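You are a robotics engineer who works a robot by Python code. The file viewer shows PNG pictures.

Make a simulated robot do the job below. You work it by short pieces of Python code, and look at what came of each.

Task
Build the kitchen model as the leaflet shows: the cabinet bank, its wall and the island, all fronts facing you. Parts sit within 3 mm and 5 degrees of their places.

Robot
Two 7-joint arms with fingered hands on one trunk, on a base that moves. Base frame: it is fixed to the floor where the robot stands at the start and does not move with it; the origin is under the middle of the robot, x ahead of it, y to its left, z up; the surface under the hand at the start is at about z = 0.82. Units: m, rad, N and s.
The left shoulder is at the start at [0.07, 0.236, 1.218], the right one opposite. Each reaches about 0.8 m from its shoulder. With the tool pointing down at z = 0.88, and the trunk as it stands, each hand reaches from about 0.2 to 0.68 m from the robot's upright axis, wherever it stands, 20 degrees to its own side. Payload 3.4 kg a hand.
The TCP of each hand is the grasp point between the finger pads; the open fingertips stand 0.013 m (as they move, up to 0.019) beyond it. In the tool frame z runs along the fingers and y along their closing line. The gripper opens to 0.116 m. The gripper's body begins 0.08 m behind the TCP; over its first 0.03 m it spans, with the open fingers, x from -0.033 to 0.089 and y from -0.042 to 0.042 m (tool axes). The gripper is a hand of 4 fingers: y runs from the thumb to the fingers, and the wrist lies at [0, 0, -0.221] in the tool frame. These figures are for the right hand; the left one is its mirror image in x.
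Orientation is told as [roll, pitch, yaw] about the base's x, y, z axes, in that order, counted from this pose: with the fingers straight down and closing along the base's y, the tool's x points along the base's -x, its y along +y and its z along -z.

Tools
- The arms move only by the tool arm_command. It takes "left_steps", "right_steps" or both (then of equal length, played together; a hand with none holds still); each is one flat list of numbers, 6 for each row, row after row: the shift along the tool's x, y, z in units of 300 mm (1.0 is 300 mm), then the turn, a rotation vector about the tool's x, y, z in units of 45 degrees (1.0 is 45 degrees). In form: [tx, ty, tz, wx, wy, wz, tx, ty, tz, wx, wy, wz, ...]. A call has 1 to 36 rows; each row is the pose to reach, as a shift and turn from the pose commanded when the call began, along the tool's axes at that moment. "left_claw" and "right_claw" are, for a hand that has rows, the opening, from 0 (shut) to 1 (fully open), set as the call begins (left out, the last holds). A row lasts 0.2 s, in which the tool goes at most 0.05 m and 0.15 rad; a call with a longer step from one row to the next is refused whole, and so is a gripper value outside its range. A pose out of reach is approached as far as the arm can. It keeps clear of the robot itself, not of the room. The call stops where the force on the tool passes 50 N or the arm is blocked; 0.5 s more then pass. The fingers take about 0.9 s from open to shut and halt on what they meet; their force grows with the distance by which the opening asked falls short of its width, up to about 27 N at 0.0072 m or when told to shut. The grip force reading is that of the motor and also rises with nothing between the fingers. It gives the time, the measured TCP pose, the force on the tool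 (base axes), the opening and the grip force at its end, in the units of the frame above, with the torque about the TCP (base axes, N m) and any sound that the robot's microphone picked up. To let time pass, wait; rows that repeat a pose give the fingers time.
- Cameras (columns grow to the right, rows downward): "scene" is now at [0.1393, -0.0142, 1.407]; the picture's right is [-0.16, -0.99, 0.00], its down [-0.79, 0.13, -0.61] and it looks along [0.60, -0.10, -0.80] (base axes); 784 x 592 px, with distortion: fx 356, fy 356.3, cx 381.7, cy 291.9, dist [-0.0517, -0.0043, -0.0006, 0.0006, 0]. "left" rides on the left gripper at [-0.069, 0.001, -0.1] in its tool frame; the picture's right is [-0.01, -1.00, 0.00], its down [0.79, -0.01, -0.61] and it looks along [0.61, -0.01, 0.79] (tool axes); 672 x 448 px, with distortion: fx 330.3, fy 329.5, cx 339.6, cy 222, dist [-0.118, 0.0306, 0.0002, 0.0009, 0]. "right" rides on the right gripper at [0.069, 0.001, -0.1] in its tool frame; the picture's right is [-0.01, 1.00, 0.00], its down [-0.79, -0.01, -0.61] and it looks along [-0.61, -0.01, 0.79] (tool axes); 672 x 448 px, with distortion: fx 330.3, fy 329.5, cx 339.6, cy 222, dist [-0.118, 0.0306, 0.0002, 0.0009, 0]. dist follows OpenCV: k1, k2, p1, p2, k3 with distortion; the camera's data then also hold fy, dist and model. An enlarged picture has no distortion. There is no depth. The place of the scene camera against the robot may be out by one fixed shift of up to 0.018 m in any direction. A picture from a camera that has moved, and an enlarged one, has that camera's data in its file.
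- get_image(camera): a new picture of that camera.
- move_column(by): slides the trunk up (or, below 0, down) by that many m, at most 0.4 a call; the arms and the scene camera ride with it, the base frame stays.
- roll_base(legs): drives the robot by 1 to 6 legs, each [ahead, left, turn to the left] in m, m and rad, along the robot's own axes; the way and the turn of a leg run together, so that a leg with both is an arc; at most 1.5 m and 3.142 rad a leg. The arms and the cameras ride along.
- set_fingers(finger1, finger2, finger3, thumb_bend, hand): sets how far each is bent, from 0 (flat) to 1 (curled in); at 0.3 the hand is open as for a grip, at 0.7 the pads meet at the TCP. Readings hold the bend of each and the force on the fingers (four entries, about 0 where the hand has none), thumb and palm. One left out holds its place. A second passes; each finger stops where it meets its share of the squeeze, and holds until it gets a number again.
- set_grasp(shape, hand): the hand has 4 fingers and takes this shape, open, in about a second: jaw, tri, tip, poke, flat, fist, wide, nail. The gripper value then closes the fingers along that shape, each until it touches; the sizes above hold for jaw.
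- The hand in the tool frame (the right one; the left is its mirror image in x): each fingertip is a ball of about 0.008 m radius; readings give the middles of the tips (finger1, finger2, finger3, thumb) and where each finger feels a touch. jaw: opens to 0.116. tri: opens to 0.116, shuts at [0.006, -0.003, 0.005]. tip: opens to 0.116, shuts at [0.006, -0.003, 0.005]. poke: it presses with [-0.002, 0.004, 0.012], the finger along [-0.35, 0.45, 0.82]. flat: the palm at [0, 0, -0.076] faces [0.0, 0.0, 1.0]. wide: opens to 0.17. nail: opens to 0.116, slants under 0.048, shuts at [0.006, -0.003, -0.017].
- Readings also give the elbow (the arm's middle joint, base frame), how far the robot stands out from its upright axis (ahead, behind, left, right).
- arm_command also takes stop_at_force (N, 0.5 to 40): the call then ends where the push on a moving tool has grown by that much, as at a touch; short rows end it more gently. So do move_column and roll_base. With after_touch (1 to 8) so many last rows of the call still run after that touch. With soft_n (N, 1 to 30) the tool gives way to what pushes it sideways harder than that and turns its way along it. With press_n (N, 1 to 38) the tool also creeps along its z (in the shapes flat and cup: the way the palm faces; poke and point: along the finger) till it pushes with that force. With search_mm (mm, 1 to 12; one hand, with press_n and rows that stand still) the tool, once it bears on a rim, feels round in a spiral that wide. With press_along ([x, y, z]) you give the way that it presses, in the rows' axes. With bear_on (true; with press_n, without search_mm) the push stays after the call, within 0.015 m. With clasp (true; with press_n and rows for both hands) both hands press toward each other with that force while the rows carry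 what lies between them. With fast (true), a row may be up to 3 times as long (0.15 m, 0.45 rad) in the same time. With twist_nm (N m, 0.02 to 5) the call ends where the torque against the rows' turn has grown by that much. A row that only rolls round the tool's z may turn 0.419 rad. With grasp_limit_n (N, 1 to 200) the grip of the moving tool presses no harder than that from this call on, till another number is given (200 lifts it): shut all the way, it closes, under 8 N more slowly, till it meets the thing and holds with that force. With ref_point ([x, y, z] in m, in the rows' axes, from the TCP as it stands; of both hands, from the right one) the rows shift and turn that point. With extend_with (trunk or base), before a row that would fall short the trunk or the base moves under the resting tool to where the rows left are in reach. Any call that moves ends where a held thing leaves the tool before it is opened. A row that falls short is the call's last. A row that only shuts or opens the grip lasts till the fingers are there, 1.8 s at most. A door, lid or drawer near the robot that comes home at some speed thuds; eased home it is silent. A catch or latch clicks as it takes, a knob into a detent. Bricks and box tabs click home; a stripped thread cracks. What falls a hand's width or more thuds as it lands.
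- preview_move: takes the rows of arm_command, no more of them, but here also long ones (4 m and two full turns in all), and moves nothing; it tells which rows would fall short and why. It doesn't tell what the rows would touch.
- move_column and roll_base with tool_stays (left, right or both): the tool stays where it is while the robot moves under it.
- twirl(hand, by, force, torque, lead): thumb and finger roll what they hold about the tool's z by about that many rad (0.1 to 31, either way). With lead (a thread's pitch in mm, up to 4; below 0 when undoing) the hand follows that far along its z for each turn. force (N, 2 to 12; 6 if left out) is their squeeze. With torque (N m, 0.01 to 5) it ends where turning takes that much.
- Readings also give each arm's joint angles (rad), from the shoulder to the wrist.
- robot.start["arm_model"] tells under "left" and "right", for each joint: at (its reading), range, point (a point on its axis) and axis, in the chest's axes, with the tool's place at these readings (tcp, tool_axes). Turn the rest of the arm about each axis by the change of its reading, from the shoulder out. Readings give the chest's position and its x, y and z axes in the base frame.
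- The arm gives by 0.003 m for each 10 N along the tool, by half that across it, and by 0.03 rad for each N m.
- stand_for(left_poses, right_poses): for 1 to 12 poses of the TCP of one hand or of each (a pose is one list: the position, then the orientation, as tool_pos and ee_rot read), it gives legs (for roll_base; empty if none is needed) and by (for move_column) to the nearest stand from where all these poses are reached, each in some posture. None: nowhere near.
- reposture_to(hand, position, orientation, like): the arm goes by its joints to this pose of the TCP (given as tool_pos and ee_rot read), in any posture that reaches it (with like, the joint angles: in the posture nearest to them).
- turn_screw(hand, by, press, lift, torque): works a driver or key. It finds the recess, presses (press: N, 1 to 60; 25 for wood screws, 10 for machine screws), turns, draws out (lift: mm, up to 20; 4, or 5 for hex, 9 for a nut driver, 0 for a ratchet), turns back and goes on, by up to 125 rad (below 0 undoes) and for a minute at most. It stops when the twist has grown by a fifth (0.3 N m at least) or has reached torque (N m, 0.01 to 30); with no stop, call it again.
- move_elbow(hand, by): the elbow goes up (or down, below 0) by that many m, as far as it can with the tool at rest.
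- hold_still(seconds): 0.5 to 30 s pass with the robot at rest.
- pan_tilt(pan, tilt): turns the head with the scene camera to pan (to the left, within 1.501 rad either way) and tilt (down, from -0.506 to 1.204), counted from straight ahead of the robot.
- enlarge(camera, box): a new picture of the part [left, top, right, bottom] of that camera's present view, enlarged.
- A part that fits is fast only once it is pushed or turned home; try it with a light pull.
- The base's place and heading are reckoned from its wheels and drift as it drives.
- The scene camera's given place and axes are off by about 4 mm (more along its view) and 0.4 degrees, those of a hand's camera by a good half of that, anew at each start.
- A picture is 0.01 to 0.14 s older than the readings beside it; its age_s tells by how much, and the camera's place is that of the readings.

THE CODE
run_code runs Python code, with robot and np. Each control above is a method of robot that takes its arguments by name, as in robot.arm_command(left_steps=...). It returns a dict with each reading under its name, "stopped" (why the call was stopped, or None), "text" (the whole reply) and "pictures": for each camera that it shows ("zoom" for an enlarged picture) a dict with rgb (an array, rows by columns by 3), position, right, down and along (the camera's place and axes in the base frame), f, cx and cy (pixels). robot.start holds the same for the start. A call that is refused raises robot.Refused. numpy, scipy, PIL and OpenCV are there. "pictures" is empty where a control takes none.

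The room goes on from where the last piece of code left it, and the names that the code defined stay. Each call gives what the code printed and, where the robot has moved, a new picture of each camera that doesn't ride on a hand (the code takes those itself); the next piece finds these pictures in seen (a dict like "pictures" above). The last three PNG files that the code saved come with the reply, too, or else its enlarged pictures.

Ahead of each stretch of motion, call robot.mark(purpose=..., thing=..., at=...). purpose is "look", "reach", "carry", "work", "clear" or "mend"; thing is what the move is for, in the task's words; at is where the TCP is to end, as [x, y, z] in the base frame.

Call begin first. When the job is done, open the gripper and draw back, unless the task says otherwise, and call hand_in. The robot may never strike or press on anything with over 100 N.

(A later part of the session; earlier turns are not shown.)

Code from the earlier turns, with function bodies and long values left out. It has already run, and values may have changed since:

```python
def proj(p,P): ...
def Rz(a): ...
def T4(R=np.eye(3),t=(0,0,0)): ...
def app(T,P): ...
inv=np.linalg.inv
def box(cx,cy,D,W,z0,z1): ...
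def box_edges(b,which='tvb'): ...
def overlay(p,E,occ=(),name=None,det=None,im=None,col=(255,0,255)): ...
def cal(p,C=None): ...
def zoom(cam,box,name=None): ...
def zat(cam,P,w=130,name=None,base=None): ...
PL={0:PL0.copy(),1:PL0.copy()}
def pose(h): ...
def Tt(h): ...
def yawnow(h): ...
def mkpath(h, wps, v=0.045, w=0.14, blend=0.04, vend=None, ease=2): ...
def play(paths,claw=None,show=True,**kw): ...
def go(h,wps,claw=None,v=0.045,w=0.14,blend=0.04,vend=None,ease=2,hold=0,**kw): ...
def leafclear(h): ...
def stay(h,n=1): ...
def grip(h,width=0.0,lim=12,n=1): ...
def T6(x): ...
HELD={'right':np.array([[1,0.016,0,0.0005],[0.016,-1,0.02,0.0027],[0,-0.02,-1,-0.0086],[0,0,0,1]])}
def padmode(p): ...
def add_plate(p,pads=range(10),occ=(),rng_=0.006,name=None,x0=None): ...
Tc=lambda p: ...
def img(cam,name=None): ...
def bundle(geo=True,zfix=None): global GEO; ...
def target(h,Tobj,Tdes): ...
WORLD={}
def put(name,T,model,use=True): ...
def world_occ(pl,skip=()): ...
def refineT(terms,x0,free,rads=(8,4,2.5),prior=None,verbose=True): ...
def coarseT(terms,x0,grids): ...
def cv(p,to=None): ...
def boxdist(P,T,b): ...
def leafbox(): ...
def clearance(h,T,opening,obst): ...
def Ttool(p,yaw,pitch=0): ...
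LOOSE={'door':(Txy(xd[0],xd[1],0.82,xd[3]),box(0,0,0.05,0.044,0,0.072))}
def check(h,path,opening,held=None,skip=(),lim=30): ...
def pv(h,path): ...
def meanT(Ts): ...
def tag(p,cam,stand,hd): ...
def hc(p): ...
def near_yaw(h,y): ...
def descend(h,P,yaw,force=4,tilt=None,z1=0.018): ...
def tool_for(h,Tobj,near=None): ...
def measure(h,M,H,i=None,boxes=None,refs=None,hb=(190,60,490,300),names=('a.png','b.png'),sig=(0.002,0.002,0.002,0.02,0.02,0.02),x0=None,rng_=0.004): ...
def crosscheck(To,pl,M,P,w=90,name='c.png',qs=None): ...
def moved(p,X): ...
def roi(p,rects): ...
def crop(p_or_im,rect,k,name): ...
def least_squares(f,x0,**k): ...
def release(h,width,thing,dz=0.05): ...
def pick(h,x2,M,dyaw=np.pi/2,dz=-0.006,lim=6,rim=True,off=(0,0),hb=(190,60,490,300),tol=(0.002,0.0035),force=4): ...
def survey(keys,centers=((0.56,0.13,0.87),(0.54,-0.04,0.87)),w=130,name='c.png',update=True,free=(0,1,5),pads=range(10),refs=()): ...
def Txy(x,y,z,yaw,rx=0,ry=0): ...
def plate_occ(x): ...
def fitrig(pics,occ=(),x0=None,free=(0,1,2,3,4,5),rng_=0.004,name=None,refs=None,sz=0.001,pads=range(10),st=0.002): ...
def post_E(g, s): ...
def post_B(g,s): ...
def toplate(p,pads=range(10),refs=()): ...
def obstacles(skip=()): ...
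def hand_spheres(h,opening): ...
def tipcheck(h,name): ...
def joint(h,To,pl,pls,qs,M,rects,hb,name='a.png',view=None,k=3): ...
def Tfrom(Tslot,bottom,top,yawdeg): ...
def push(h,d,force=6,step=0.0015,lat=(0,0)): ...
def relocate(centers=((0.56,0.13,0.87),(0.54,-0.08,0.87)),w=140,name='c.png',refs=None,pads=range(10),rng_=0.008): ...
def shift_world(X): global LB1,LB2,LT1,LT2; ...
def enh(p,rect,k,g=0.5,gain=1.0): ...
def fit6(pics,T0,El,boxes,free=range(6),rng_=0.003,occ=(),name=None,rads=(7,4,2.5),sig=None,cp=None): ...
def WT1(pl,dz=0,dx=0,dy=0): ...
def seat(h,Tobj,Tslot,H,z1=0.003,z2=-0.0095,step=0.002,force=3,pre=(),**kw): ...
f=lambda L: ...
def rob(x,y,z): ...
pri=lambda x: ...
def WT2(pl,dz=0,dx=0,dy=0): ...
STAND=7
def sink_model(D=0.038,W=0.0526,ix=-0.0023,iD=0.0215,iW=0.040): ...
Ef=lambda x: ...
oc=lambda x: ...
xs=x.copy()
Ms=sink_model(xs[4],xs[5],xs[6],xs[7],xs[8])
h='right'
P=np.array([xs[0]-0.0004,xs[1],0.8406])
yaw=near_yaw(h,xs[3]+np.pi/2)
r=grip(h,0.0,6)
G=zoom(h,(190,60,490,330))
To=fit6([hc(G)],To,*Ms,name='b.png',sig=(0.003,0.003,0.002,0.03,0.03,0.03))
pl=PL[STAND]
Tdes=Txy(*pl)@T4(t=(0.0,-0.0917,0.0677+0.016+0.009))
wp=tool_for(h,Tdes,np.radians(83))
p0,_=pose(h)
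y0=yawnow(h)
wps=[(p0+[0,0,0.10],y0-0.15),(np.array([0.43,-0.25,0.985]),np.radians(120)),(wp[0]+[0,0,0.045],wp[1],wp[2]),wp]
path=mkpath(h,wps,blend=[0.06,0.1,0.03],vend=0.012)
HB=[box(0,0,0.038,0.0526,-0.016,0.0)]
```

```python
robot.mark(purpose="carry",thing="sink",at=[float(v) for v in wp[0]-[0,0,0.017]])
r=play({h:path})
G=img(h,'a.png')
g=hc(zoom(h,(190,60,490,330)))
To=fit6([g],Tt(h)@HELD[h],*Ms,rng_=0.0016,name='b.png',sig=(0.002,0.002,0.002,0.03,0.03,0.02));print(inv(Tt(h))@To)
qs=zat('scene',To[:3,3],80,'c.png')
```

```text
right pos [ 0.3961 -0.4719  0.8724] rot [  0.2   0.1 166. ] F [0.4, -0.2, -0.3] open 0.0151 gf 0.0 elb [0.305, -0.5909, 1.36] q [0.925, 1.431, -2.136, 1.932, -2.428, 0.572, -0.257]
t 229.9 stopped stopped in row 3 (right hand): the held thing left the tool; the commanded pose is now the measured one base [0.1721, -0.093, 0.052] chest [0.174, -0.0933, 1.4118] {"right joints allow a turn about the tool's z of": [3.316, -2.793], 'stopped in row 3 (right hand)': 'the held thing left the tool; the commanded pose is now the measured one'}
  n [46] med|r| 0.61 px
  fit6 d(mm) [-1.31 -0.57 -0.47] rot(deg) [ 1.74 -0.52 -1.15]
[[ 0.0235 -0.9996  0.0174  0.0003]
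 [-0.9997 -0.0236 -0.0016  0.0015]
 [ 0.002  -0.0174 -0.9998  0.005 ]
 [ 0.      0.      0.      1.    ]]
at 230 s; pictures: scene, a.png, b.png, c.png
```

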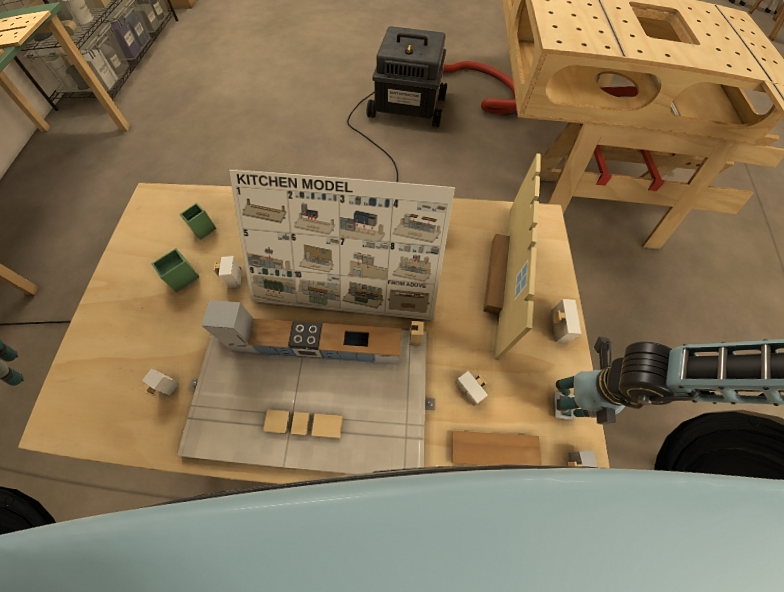

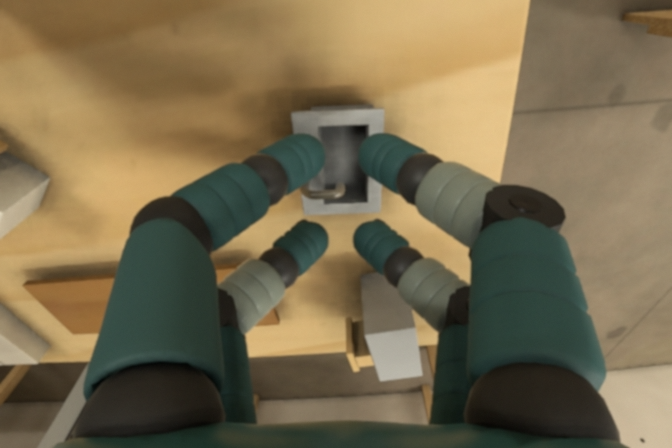

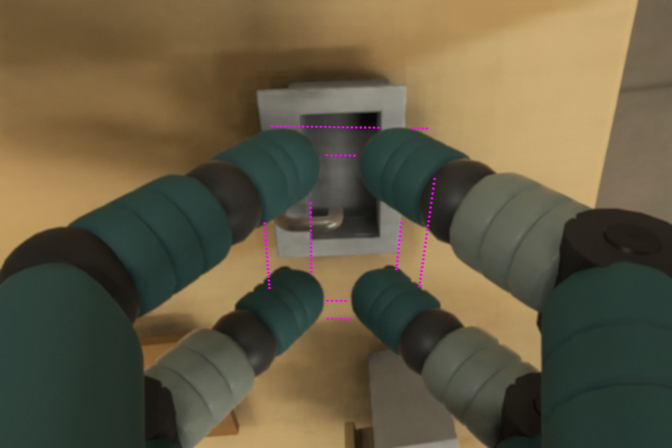

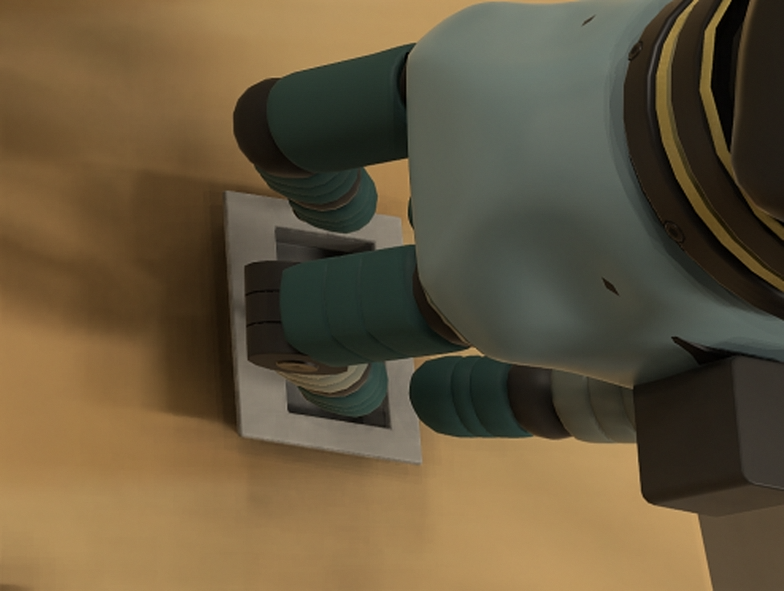

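```python
g=hc(zoom(h,(240,60,440,240)))
To=fit6([g],Txy(*xs[:4]),*Ms,free=(0,1,5),rng_=0.004,name='a.png');print(To[:3,3],np.degrees(np.arctan2(To[1,0],To[0,0])),np.degrees(xs[3]))
q=cal(qs)
# scene view: rim and bowl bottom
E=np.r_[Ms[0],np.array(box_edges(box(-0.0022,0,0.028,0.046,-0.0158,-0.0015),'bv'))]
overlay(q,app(To,E),[],'b.png')
crop(overlay(g,app(To,E),[]),(150,30,520,200),2,'c.png')
```

```text
n [141] med|r| 0.39 px
  fit6 d(mm) [2.97 2.78 0.  ] rot(deg) [ 0.   0.  -0.9]
[ 0.3945 -0.4709  0.8358] 77.67657718460185 78.57312905596272
at 230 s; pictures: a.png, b.png, c.png
```

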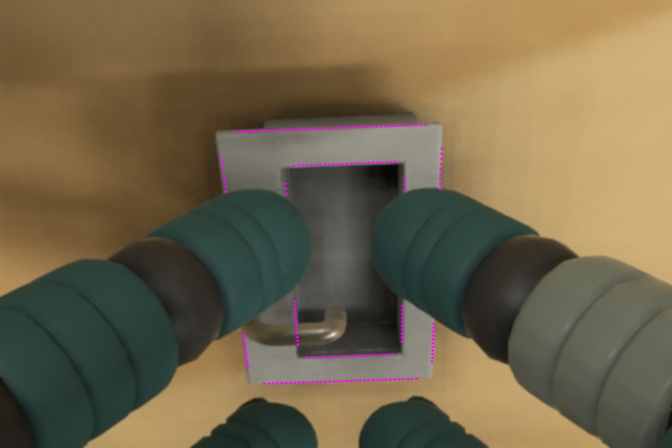

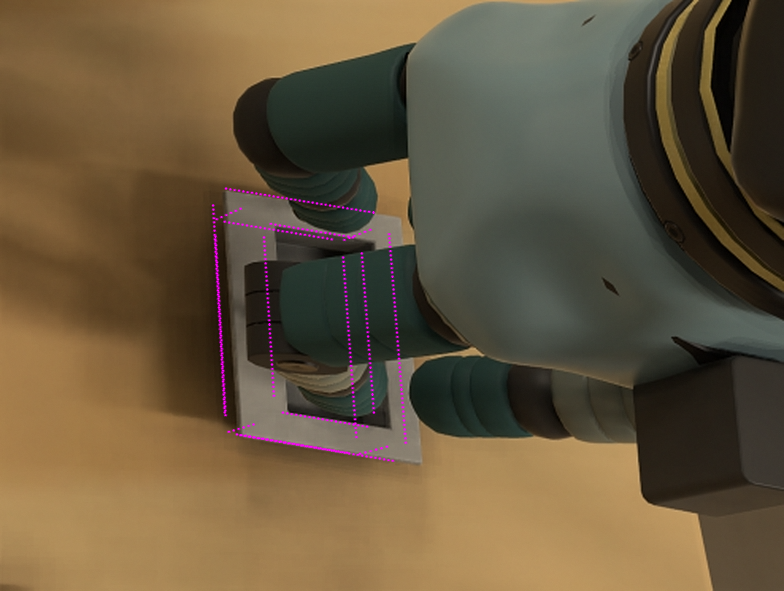

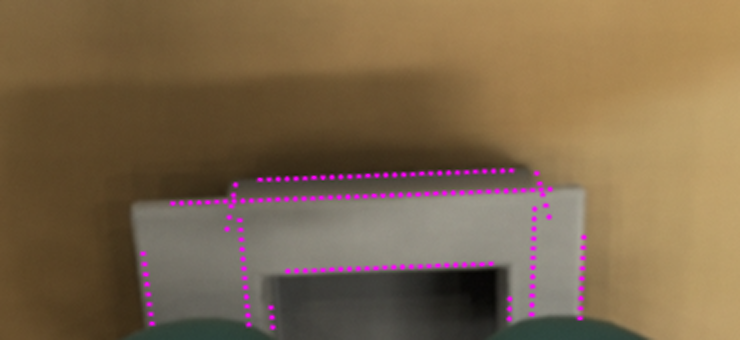

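```python
xs[:2]=To[:2,3];xs[3]=np.arctan2(To[1,0],To[0,0])
P=np.array([xs[0]-0.0003,xs[1]+0.0003,0.8374]);yaw=near_yaw(h,xs[3]+np.pi/2)
robot.mark(purpose="mend",thing="sink",at=[float(v) for v in P])
path=stay(h,2)+mkpath(h,[(P+[0,0,0.018],yaw),(P,yaw)],v=0.012,blend=0.006,ease=0)
r=play({h:path},{h:0.054},stop_at_force=4)
G=zoom(h,(190,60,490,330))
To=fit6([hc(G)],Txy(*xs[:4]),*Ms,free=(0,1,2,5),name='a.png');e=app(inv(Tt(h)),To[:3,3]);print(e,r['right_fingertips'])
if abs(e[0])<0.002 and abs(e[1])<0.003 and not r['stopped']:
    r=grip(h,0.0,3)
    G=zoom(h,(190,60,490,330))
    To=fit6([hc(G)],To,*Ms,name='b.png',sig=(0.003,0.003,0.002,0.03,0.03,0.03));HELD[h]=inv(Tt(h))@To;print(HELD[h])
```

```text
right pos [ 0.3936 -0.4715  0.8379] rot [  0.2   0.  167.6] F [1.0, -0.1, -0.1] open 0.054 gf 0.0 elb [0.3278, -0.5813, 1.3372] q [0.846, 1.307, -2.133, 1.799, -2.489, 0.504, -0.178]
t 233.2 stopped None base [0.1722, -0.093, 0.052] chest [0.174, -0.0936, 1.4118] {"right joints allow a turn about the tool's z of": [3.316, -2.967]}
  n [175] med|r| 0.39 px
  fit6 d(mm) [-1.72 -1.16  0.26] rot(deg) [0.   0.   0.38]
[0.0019 0.001  0.0018] [[0.0195, 0.0355, 0.0046], [-0.0188, 0.0342, 0.0062], [-0.019, -0.0354, 0.0051], [0.0183, -0.035, 0.0052]]
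right pos [ 0.3935 -0.4716  0.8379] rot [  0.2   0.  167.6] F [1.3, -0.1, 0.5] open 0.0298 gf 2.9 elb [0.3278, -0.5813, 1.3372] q [0.846, 1.307, -2.133, 1.799, -2.489, 0.504, -0.178]
t 234.6 stopped None base [0.1722, -0.093, 0.052] chest [0.1739, -0.0936, 1.4118] {'left_mean force': [0.02, -0.1, 0.07], 'right_mean force': [-0.05, -0.1, -0.01], 'right_touch': [[0.0189, 0.0169, 0.0033], [-0.0189, 0.0167, 0.0026], [-0.02, -0.0169, 0.0022], [0.0188, -0.0164, 0.0032]], "right joints allow a turn about the tool's z of": [3.316, -2.967]}
[2.3, 2.4, 2.3, 0.0, 2.6, 0.0] [[0.018, 0.0238, 0.0043], [-0.0185, 0.0228, 0.0049], [-0.0191, -0.0217, 0.0035], [0.0191, -0.0226, 0.0046]]
  n [146] med|r| 0.47 px
  fit6 d(mm) [2.49 0.54 4.78] rot(deg) [ -2.14 -10.6   -0.53]
[[-0.0024 -0.9993 -0.0365  0.0014]
 [-0.9823 -0.0045  0.187  -0.0016]
 [-0.187   0.0363 -0.9817 -0.0029]
 [ 0.      0.      0.      1.    ]]
at 235 s; pictures: scene, a.png, b.png
```

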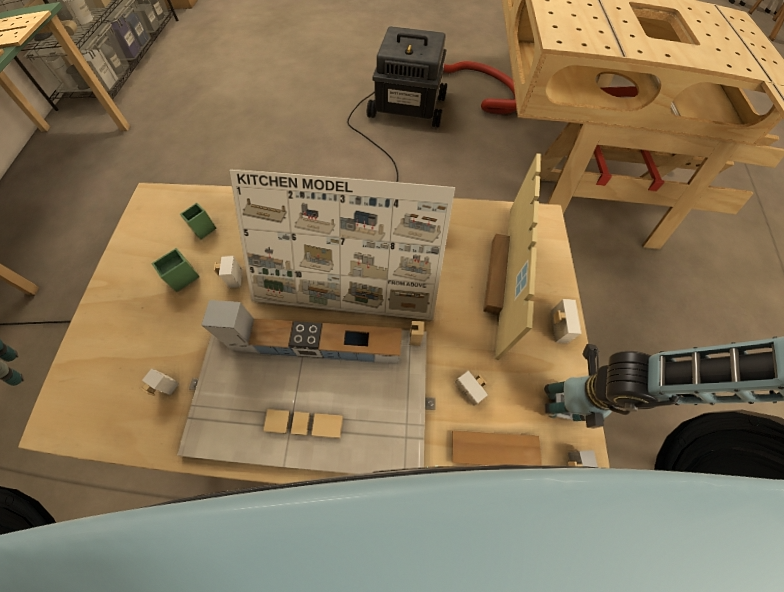

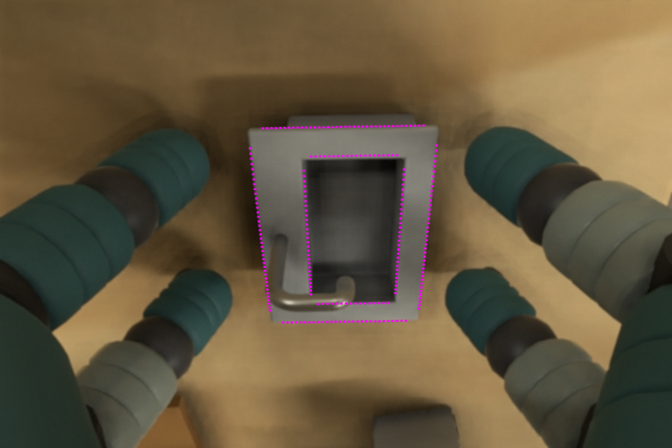

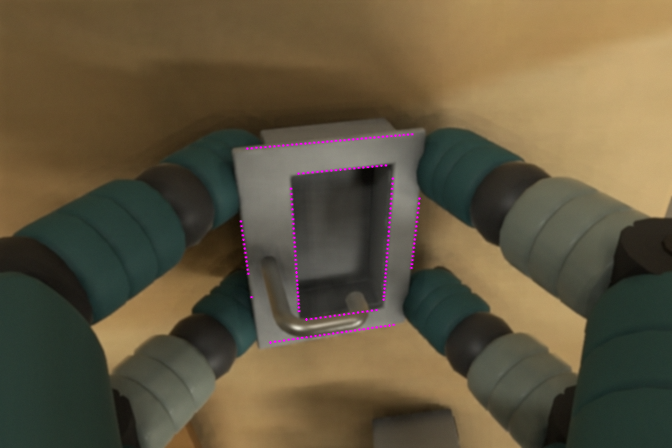

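```python
p,R=pose(h)
robot.mark(purpose="mend",thing="sink",at=[float(p[0]),float(p[1]),float(p[2]+0.0013)])
r=play({h:[(p,R),(p,R),(p+[0,0,0.0013],R)]},{h:0.046})
G=zoom(h,(190,60,490,330))
To=fit6([hc(G)],Txy(*xs[:4]),*Ms,free=(0,1,2,5),rng_=0.004,name='a.png');e=app(inv(Tt(h)),To[:3,3]);print(e,r['right_fingertips']);print(inv(Tt(h))@To)
```

```text
right pos [ 0.3939 -0.4726  0.8396] rot [  0.2   0.  167.6] F [0.1, 1.3, -0.5] open 0.0458 gf 0.1 elb [0.3278, -0.5813, 1.3372] q [0.848, 1.311, -2.133, 1.803, -2.489, 0.504, -0.182]
t 236.3 stopped None base [0.1722, -0.093, 0.052] chest [0.1739, -0.0935, 1.4118] {"right joints allow a turn about the tool's z of": [3.316, -2.967]}
  n [165] med|r| 0.46 px
  fit6 d(mm) [ 2.35 -1.78  2.14] rot(deg) [ 0.    0.   -0.05]
[ 0.002  -0.0041  0.0016] [[0.0189, 0.0309, 0.0041], [-0.0189, 0.0309, 0.0048], [-0.0196, -0.0305, 0.0046], [0.0196, -0.0309, 0.0038]]
[[-0.0006 -1.     -0.      0.002 ]
 [-1.      0.0006  0.003  -0.0041]
 [-0.003   0.     -1.      0.0016]
 [ 0.      0.      0.      1.    ]]
at 236 s; pictures: scene, a.png
```

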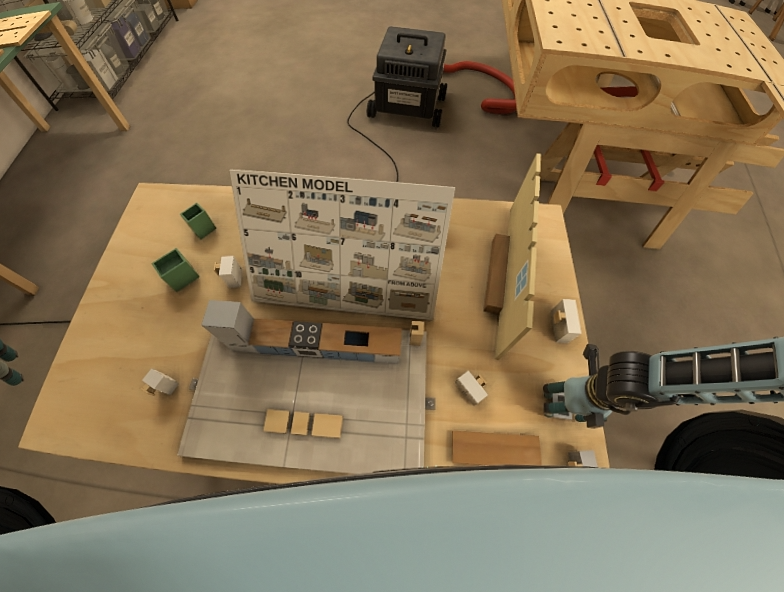

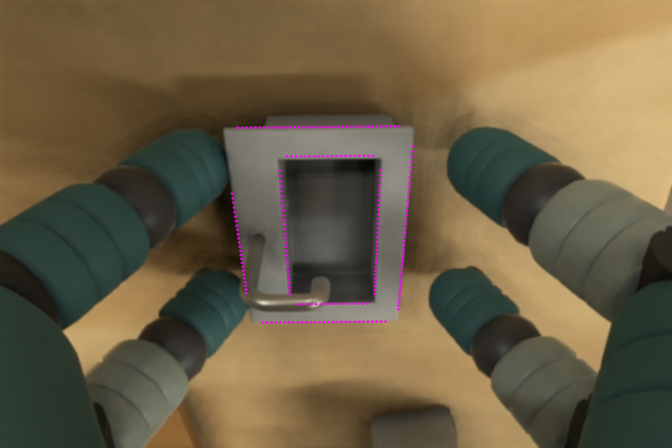

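```python
p,R=pose(h);d=R@np.array([0.0015,-0.0041,0])
r=play({h:[(p+d*0.5,R),(p+d,R)]})
G=zoom(h,(190,60,490,330))
To=fit6([hc(G)],To,*Ms,free=(0,1,2,5),rng_=0.004,name='a.png');e=app(inv(Tt(h)),To[:3,3]);print(e,r['right_fingertips']);print(inv(Tt(h))@To)
```

```text
right pos [ 0.3954 -0.4683  0.8381] rot [  0.2   0.  167.6] F [-0.3, 0.0, -0.4] open 0.0458 gf 0.0 elb [0.3296, -0.5782, 1.3339] q [0.848, 1.302, -2.129, 1.805, -2.489, 0.515, -0.176]
t 237.0 stopped None base [0.1722, -0.093, 0.052] chest [0.174, -0.0935, 1.4118] {"right joints allow a turn about the tool's z of": [3.316, -2.967]}
  n [176] med|r| 0.43 px
  fit6 d(mm) [ 0.38  0.36 -1.46] rot(deg) [ 0.  0. -0.]
[0.0011 0.     0.0016] [[0.0189, 0.0309, 0.0041], [-0.0189, 0.0309, 0.0048], [-0.0196, -0.0305, 0.0046], [0.0196, -0.0309, 0.0038]]
[[-0.0006 -1.     -0.      0.0011]
 [-1.      0.0006  0.003   0.    ]
 [-0.003   0.     -1.      0.0016]
 [ 0.      0.      0.      1.    ]]
at 237 s; pictures: scene, a.png
```

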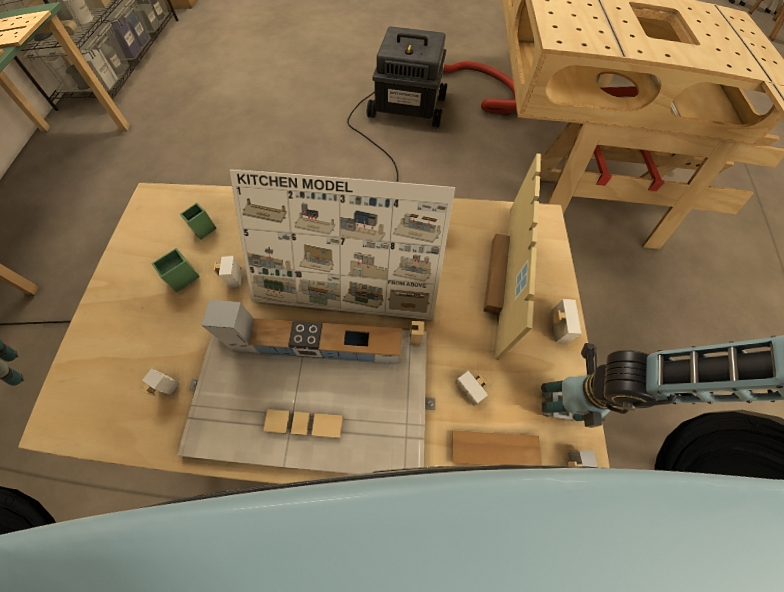

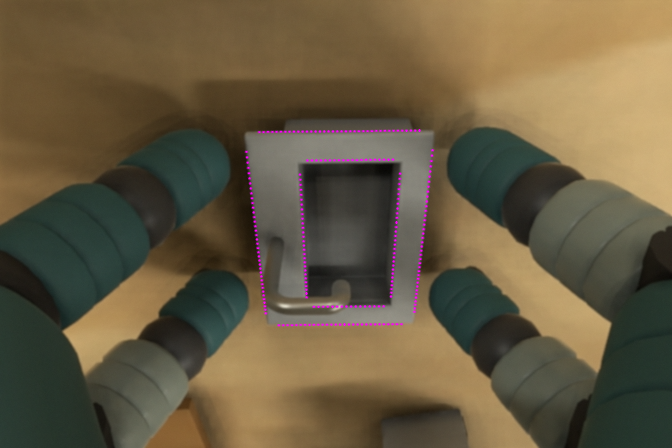

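```python
r=grip(h,0.0358,3,n=2)
G=zoom(h,(190,60,490,330))
To=fit6([hc(G)],To,*Ms,name='b.png',sig=(0.003,0.003,0.002,0.03,0.03,0.03));HELD[h]=inv(Tt(h))@To;print(HELD[h])
```

```text
right pos [ 0.3954 -0.4683  0.8382] rot [  0.2   0.  167.6] F [0.8, 1.1, 0.8] open 0.0354 gf 1.3 elb [0.3296, -0.5782, 1.3339] q [0.848, 1.302, -2.128, 1.805, -2.489, 0.515, -0.176]
t 238.7 stopped None base [0.1722, -0.093, 0.052] chest [0.1739, -0.0935, 1.4119] {'left_mean force': [0.01, -0.04, 0.13], 'right_mean force': [0.12, 0.2, 0.23], 'right_touch': [[0.0184, 0.0188, 0.0042], [-0.0185, 0.0195, 0.0032], [-0.019, -0.0186, 0.0037], [0.0187, -0.0193, 0.0042]], "right joints allow a turn about the tool's z of": [3.316, -2.967]}
[1.0, 1.5, 1.5, 0.0, 1.0, 0.1] [[0.0192, 0.0252, 0.004], [-0.0195, 0.0249, 0.0047], [-0.0194, -0.0256, 0.0049], [0.0193, -0.0264, 0.0057]]
  n [141] med|r| 0.20 px
  fit6 d(mm) [ 0.77 -0.11  0.53] rot(deg) [-0.69  0.17  0.05]
[[-0.0015 -0.9999 -0.0121  0.0012]
 [-1.      0.0015  0.     -0.0007]
 [-0.      0.0121 -0.9999  0.0012]
 [ 0.      0.      0.      1.    ]]
at 239 s; pictures: scene, b.png
```

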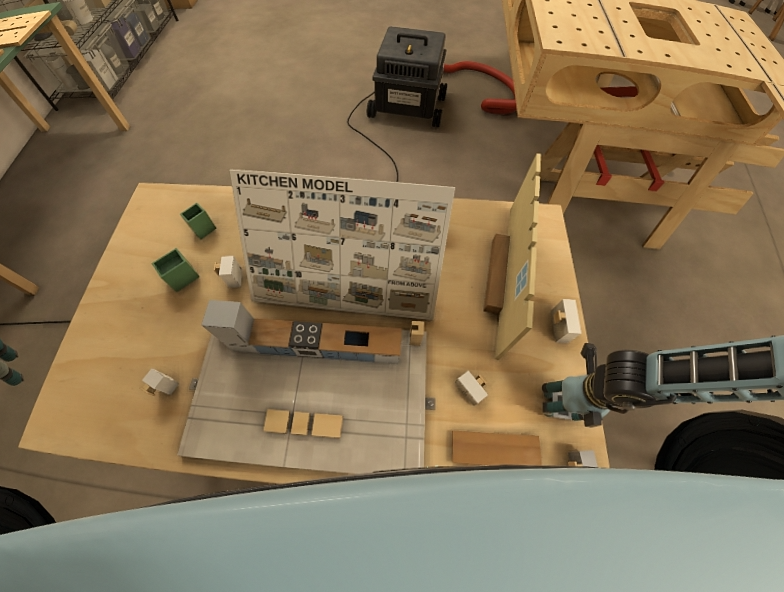

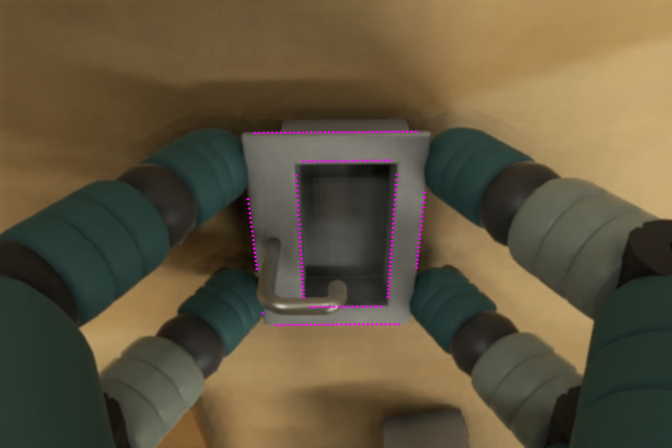

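```python
wp=tool_for(h,Tdes,np.radians(83));print(wp)
robot.mark(purpose="carry",thing="sink",at=[float(v) for v in wp[0]-[0,0,0.013]])
p,R=pose(h)
r=play({h:[(p+[0,0,z],R) for z in (0.004,0.012,0.022)]})
print(r['right_finger forces'])
G=zoom(h,(190,60,490,330))
To=fit6([hc(G)],Tt(h)@HELD[h],*Ms,name='b.png',sig=(0.003,0.003,0.002,0.03,0.03,0.03));HELD[h]=inv(Tt(h))@To;print(HELD[h])
```

```text
(array([ 0.5347, -0.0598,  0.9401]), np.float64(1.4451501829335747), array([ 0.012 , -0.0015,  0.    ]))
right pos [ 0.3961 -0.4691  0.8608] rot [  0.2   0.  167.6] F [0.2, 0.1, -0.5] open 0.0362 gf 3.1 elb [0.3177, -0.5875, 1.352] q [0.885, 1.381, -2.119, 1.892, -2.459, 0.56, -0.234]
t 239.9 stopped None base [0.1722, -0.093, 0.052] chest [0.1739, -0.0936, 1.4118] {'right_touch': [[0.0194, 0.0181, 0.0056], [-0.019, 0.019, 0.0037], [-0.0184, -0.0191, 0.0037], [0.0192, -0.02, 0.0041]], "right joints allow a turn about the tool's z of": [3.316, -2.967]}
[1.5, 2.1, 2.3, 0.0, 1.2, 0.1]
  n [155] med|r| 0.32 px
  fit6 d(mm) [ 0.11  0.38 -0.37] rot(deg) [0.35 0.46 0.38]
[[-0.0081 -0.9999 -0.0061  0.0008]
 [-0.9999  0.0081 -0.0081 -0.0009]
 [ 0.0081  0.006  -0.9999  0.0016]
 [ 0.      0.      0.      1.    ]]
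at 240 s; pictures: scene, b.png
```

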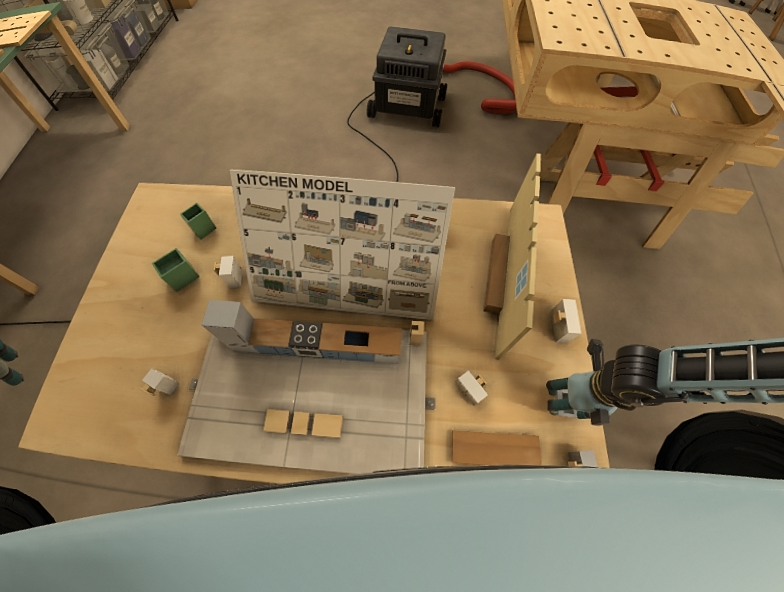

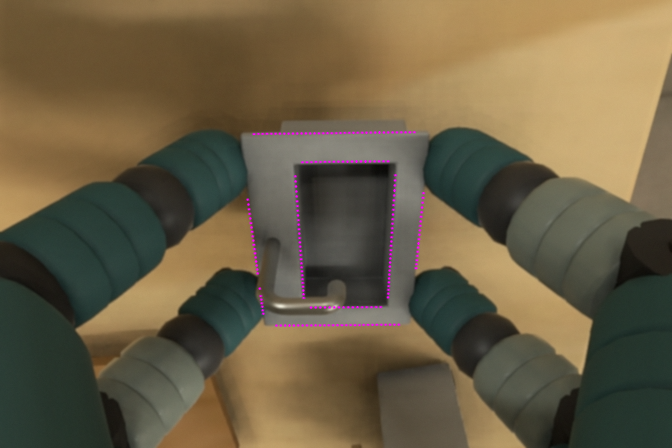

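```python
HELD[h]=T4(np.array([[-0.005,-1,0],[-1,0.005,0],[0,0,-1.]]),HELD[h][:3,3]);U,_,Vt=np.linalg.svd(HELD[h][:3,:3]);HELD[h][:3,:3]=U@Vt
Tdes=Txy(*pl)@T4(t=(0.0,-0.0917,0.0677+0.016+0.008))
wp=tool_for(h,Tdes,np.radians(83))
p0,_=pose(h);y0=yawnow(h)
wps=[(p0+[0,0.02,0.07],y0-0.15),(np.array([0.43,-0.25,0.975]),np.radians(120)),(wp[0]+[0,0,0.035],wp[1],wp[2]),wp]
path=mkpath(h,wps,v=0.035,w=0.11,blend=[0.06,0.1,0.03],vend=0.01,ease=3)
check(h,path,0.036,(HELD[h],HB))
if pv(h,path):
    r=play({h:path})
    print(r['right_finger forces'])
    G=img(h,'a.png')
    g=hc(zoom(h,(190,60,490,330)))
    To=fit6([g],Tt(h)@HELD[h],*Ms,rng_=0.0016,name='b.png',sig=(0.002,0.002,0.002,0.03,0.03,0.02));print(inv(Tt(h))@To)
    qs=zat('scene',To[:3,3],80,'c.png')
```

```text
clearances {'held-table': (28.5, 0), 'held-wt2': (8.0, 19), 'hand-wt2': (12.6, 19), 'held-drA': (15.6, 19), 'held-dbl': (12.0, 19), 'held-dw': (15.8, 19), 'hand-dbl': (16.6, 19), 'hand-drA': (21.6, 19), 'hand-dw': (22.6, 19)}
  20 rows: every row is in reach
right pos [ 0.533  -0.0602  0.9396] rot [ 0.1 -0.5 82.7] F [-1.1, 0.2, -1.0] open 0.0337 gf 0.7 elb [0.4646, -0.3531, 1.2369] q [0.878, 0.237, -1.587, 1.538, -2.244, 1.375, 1.545]
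t 245.4 stopped None base [0.1722, -0.093, 0.052] chest [0.1755, -0.0915, 1.4109] {'right_touch': [None, [-0.0202, 0.0154, 0.0043], [-0.0191, -0.0178, 0.0049], None], "right joints allow a turn about the tool's z of": [1.92, -4.712]}
[0.3, 0.7, 0.7, 0.0, 0.2, 0.0]
  n [137] med|r| 0.36 px
  fit6 d(mm) [2.01 0.85 1.27] rot(deg) [ -0.98 -11.04  -0.06]
[[-0.0055 -0.9999 -0.0162 -0.0001]
 [-0.9815  0.0023  0.1915 -0.0029]
 [-0.1914  0.0169 -0.9814  0.0003]
 [ 0.      0.      0.      1.    ]]
at 245 s; pictures: scene, a.png, b.png, c.png
```

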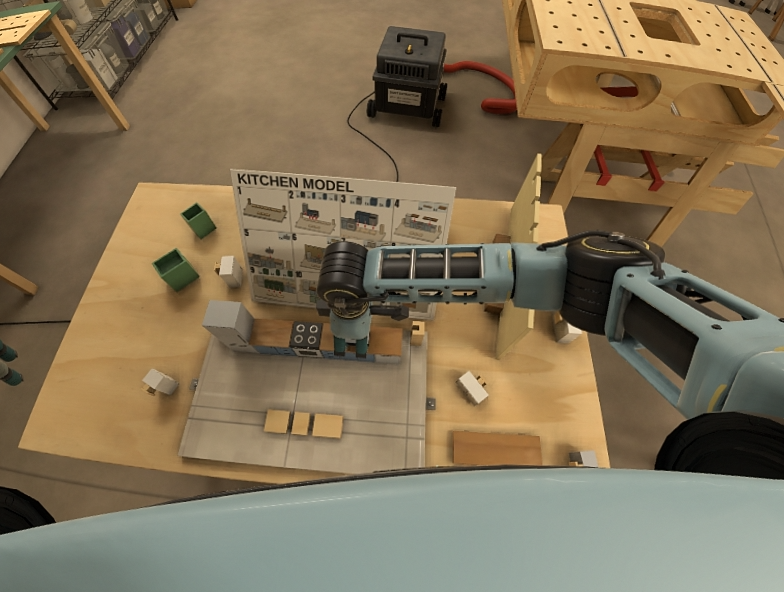

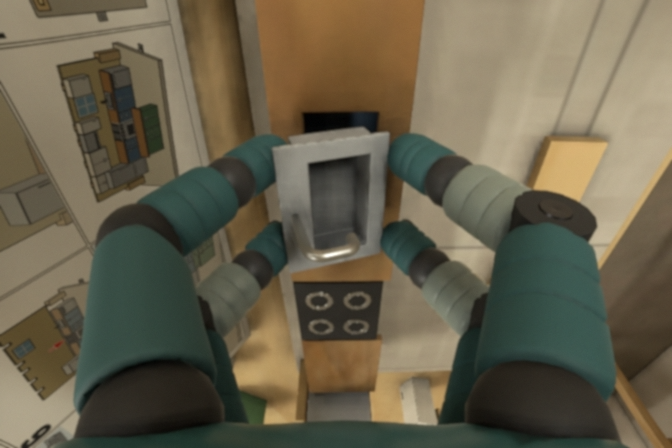

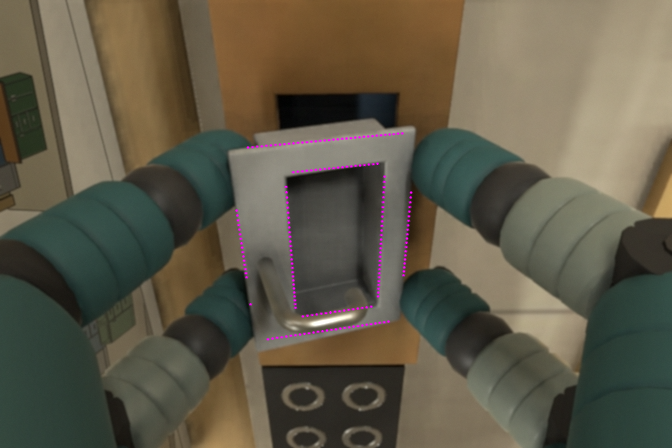

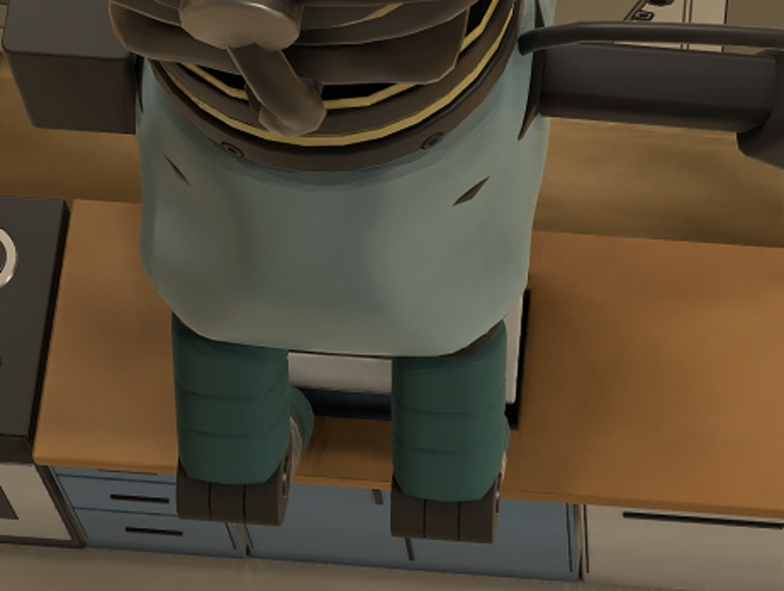

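```python
print(WORLD['wt2']['T'],WORLD['wt2']['B'],len(WORLD['wt2']['E']))
BW=box(-0.0022,0,0.028,0.046,-0.0158,-0.0015)
Ms2=(np.r_[Ms[0],np.array(box_edges(BW,'bv'))],[Ms[1][0],BW])
To=fit6([g],To,*Ms2,rng_=0,rads=(4,3,2),name='a.png');print(inv(Tt(h))@To)
P=[hc(zoom(h,b)) for b in [(220,0,460,160),(220,250,460,410)]]
pl2=fitrig(P+[g],[(To,b) for b in Ms2[1]],free=(0,1,2,3),refs=['wt2','wt1','stove'],name=['b.png','c.png'],sz=0.002)
Rr=inv(Txy(*pl2))@To
print(Rr)
c=np.array([[BW[i][0],BW[j][1],BW[0][2]] for i in(0,1) for j in(0,1)]);print((app(Rr,c)-[-0.0021,-0.0917,0.0677])*1000)
```

```text
[[ 1.      0.0001  0.     -0.0021]
 [-0.0001  1.      0.     -0.1001]
 [ 0.      0.      1.      0.0677]
 [ 0.      0.      0.      1.    ]] [(array([-0.027 , -0.0783, -0.004 ]), array([0.027 , 0.0783, 0.    ]))] 8
  n [144] med|r| 0.33 px
  fit6 d(mm) [ 0.   -0.12  0.13] rot(deg) [-0.16 -0.49  0.05]
[[-0.0065 -0.9998 -0.019   0.    ]
 [-0.9798  0.0026  0.1999 -0.0028]
 [-0.1998  0.0199 -0.9796  0.0002]
 [ 0.      0.      0.      1.    ]]
  n [0, 0, 0, 169, 125, 142] med [None, None, None, 0.28, 0.39, 0.36]
  rig d(mm,mrad) [ 0.1  -2.74  1.12 -3.8   0.    0.  ]
[[ 0.9802 -0.0038 -0.1979  0.0004]
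 [ 0.0061  0.9999  0.0109 -0.0885]
 [ 0.1979 -0.0119  0.9802  0.0921]
 [ 0.      0.      0.      1.    ]]
[[-10.1705 -20.0329   5.9473]
 [-10.3443  25.9635   5.3998]
 [ 17.2752 -19.8633  11.4883]
 [ 17.1014  26.1332  10.9408]]
at 245 s; pictures: a.png, b.png, c.png
```

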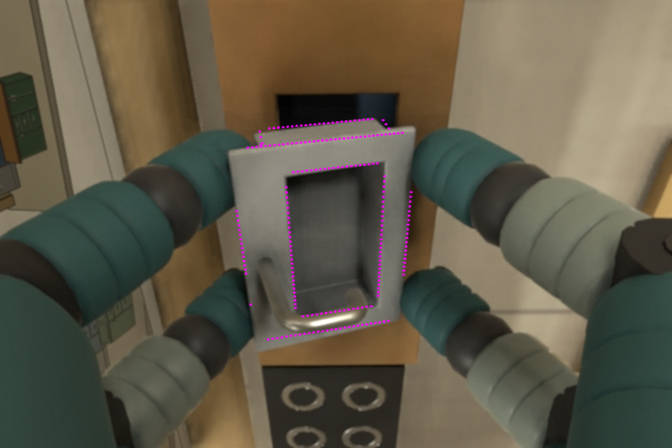

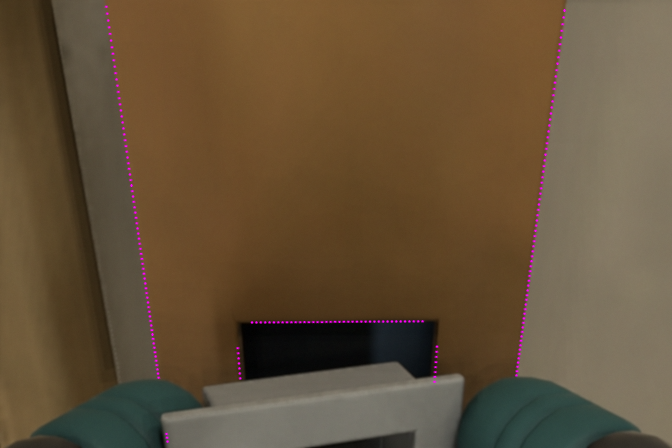

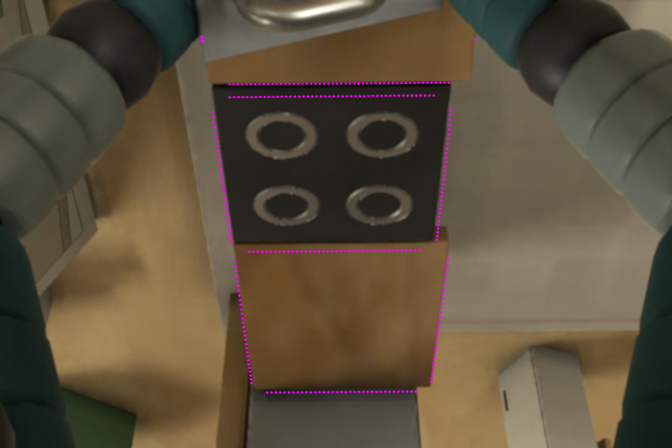

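```python
g2=hc(zoom(h,(280,85,400,165)))
im=overlay(g2,app(To,Ms2[0]),[(To,b) for b in Ms2[1]])
im=overlay(g2,app(Txy(*pl2)@WORLD['wt2']['T'],WORLD['wt2']['E']),[(To,b) for b in Ms2[1]],'a.png',im=im,col=(0,255,0))
q=cal(qs)
pls=fitrig([q],[(To,b) for b in Ms2[1]],free=(0,1,3),refs=['wt2','stove'])
Ts=Txy(*pls)@inv(Txy(*pl2))@To
im=overlay(q,app(Ts,Ms2[0]),[(Ts,b) for b in Ms2[1]])
im=overlay(q,app(Txy(*pls)@WORLD['wt2']['T'],WORLD['wt2']['E']),[],im=im,col=(0,255,0))
crop(im,(270,250,600,470),2.5,'b.png')
```

```text
n [0, 246] med [None, 0.35]
  rig d(mm,mrad) [-0.11  0.18  0.    0.86  0.    0.  ]
at 245 s; pictures: a.png, b.png
```

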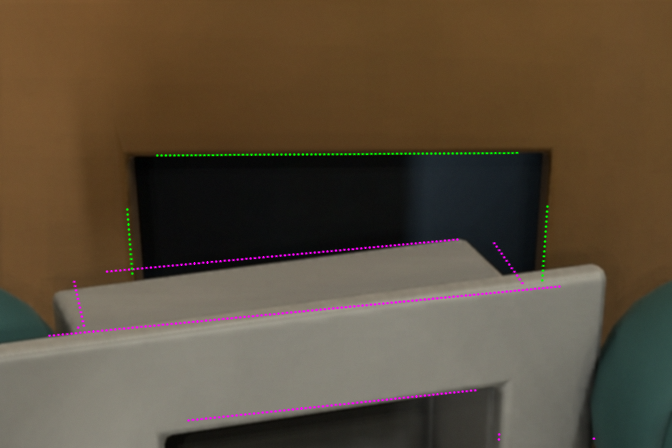

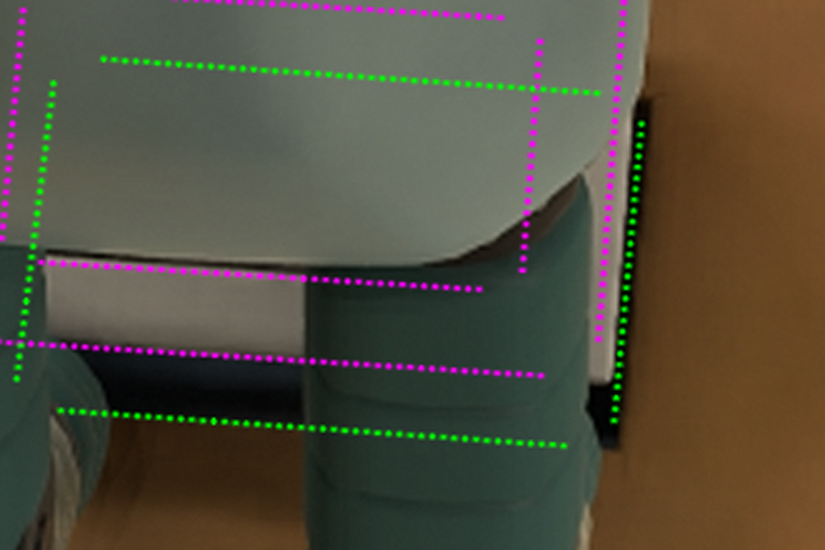

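```python
from scipy.optimize import least_squares
def pnp(obs,T0,free=range(6)):
    free=list(free)
    def f(v):
        x=np.zeros(6);x[free]=v;T=T0@T6(x);return np.concatenate([(proj(p,app(T,np.array(X)))[0]-uv)*(300/p['f']) for p,X,uv in obs])
    s=least_squares(f,np.zeros(len(free)),x_scale=0.001);x=np.zeros(6);x[free]=s.x;print('pnp res',np.abs(s.fun).max().round(2));return T0@T6(x)
D_,W_=0.0379,0.0525
obs=[(g,(D_/2,-W_/2,0),(229,153)),(g,(-D_/2,-W_/2,0),(414,129)),(g,(D_/2,W_/2,0),(256,349)),(g,(-D_/2,W_/2,0),(400,320)),
     (g2,(-0.0022+0.0105,-0.02,0),(166,433)),(g2,(-0.0022-0.0105,-0.02,0),(508,381)),(g2,(0.0118,-0.023,-0.0158),(55,292)),(g2,(-0.0162,-0.023,-0.0158),(464,239))]
T1=pnp(obs,To);print(inv(Tt(h))@T1)
T1=fit6([g,g2],T1,*Ms2,rng_=0,rads=(4,3,2),name='a.png');print(inv(Tt(h))@T1)
overlay(g2,app(T1,Ms2[0]),[(T1,b) for b in Ms2[1]],'b.png')
Rr=inv(Txy(*pl2))@T1
print(Rr);print((app(Rr,c)-[-0.0021,-0.0917,0.0677])*1000)
Ts=Txy(*pls)@Rr
im=overlay(q,app(Ts,Ms2[0]),[(Ts,b) for b in Ms2[1]])
crop(im,(270,250,600,470),2.5,'c.png')
```

```text
pnp res 1.17
[[-0.0019 -1.      0.0078  0.0001]
 [-0.9582  0.0041  0.286  -0.0025]
 [-0.2861 -0.0069 -0.9582 -0.001 ]
 [ 0.      0.      0.      1.    ]]
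  n [165, 201] med|r| 0.28 px
  fit6 d(mm) [ 0.23 -0.42  0.81] rot(deg) [ 0.16 -0.9  -0.01]
[[-0.0017 -0.9999  0.0106  0.0005]
 [-0.9536  0.0048  0.3011 -0.0025]
 [-0.3011 -0.0096 -0.9535 -0.0018]
 [ 0.      0.      0.      1.    ]]
[[ 0.9542 -0.0059 -0.2991  0.0001]
 [ 0.0004  0.9998 -0.0186 -0.089 ]
 [ 0.2992  0.0176  0.954   0.094 ]
 [ 0.      0.      0.      1.    ]]
[[ -8.4384 -19.9823   5.9954]
 [ -8.7111  26.0097   6.807 ]
 [ 18.279  -19.9717  14.3727]
 [ 18.0063  26.0203  15.1843]]
at 245 s; pictures: a.png, b.png, c.png
```

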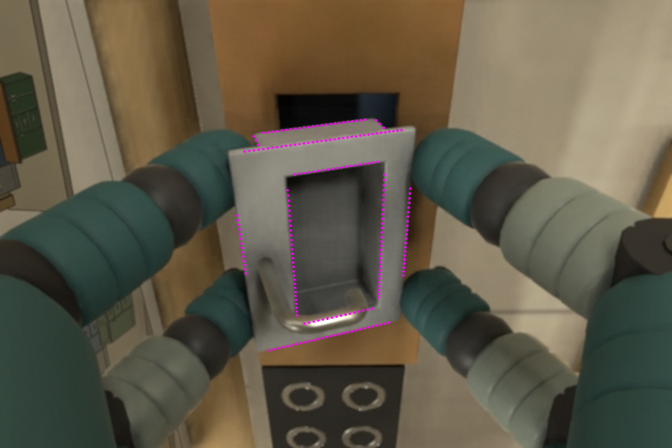

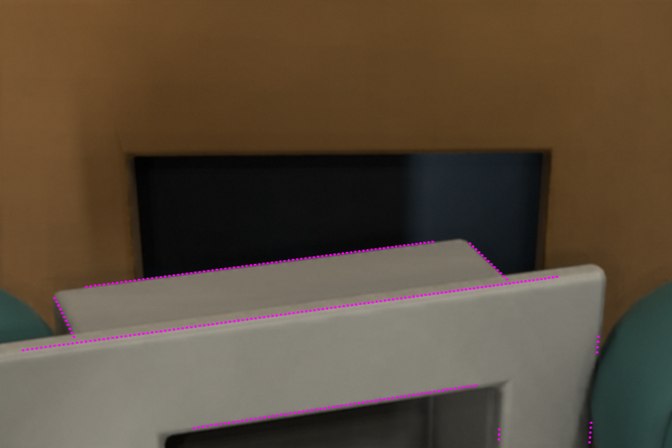

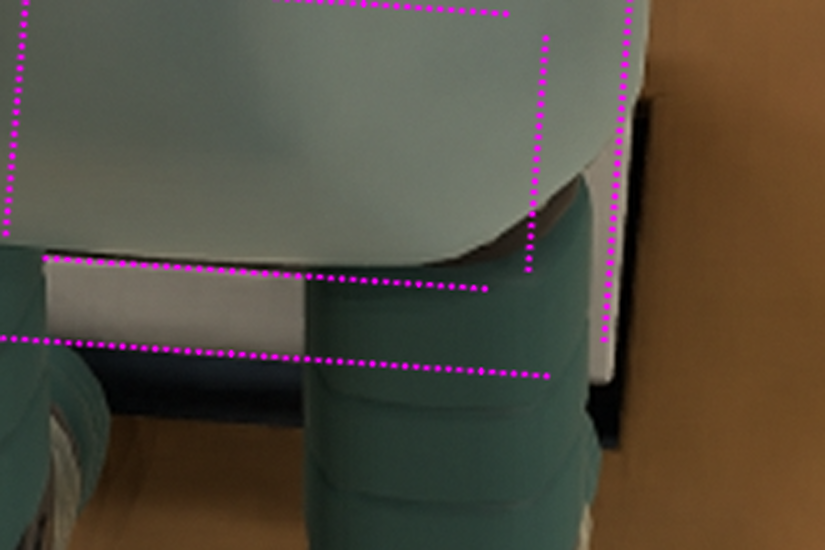

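```python
Rp=Rz(pl2[3]);p,R=pose(h)
d1=Rp@np.array([-0.0056,-0.0545,0]);
robot.mark(purpose="mend",thing="sink",at=[float(v) for v in p+d1-[0,0,0.0065]])
path=[(p+d1*s+[0,0,z],R) for s,z in [(0.15,0),(0.45,0),(0.8,-0.0005),(0.97,-0.002),(1,-0.0045),(1,-0.0065)]]
if pv(h,path):
    r=play({h:path});print(r['right_finger forces'])
    g=hc(zoom(h,(190,60,490,330)))
    HELD[h]=inv(T4(R,p))@T1
    T1=fit6([g],Tt(h)@HELD[h],*Ms2,rng_=0.0016,name='a.png');print(inv(Tt(h))@T1)
```

```text
6 rows: every row is in reach
right pos [ 0.5205 -0.113   0.9348] rot [ 0.  -0.2 82.9] F [0.0, -0.7, -0.9] open 0.0346 gf 0.3 elb [0.4549, -0.4051, 1.2405] q [0.857, 0.421, -1.607, 1.707, -2.274, 1.354, 1.552]
t 247.1 stopped None base [0.1722, -0.093, 0.052] chest [0.1754, -0.0917, 1.4109] {'right_touch': [None, [-0.0192, 0.0167, 0.0039], [-0.0191, -0.0186, 0.0039], None], "right joints allow a turn about the tool's z of": [1.92, -4.887]}
[0.0, 0.5, 0.6, 0.0, 0.0, 0.0]
  n [175] med|r| 0.32 px
  fit6 d(mm) [ 0.2  -0.56  0.02] rot(deg) [ 1.53  1.23 -0.21]
[[ 0.0015 -0.9993  0.0374  0.0011]
 [-0.9598  0.009   0.2804 -0.0027]
 [-0.2806 -0.0363 -0.9592 -0.0019]
 [ 0.      0.      0.      1.    ]]
at 247 s; pictures: scene, a.png
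```

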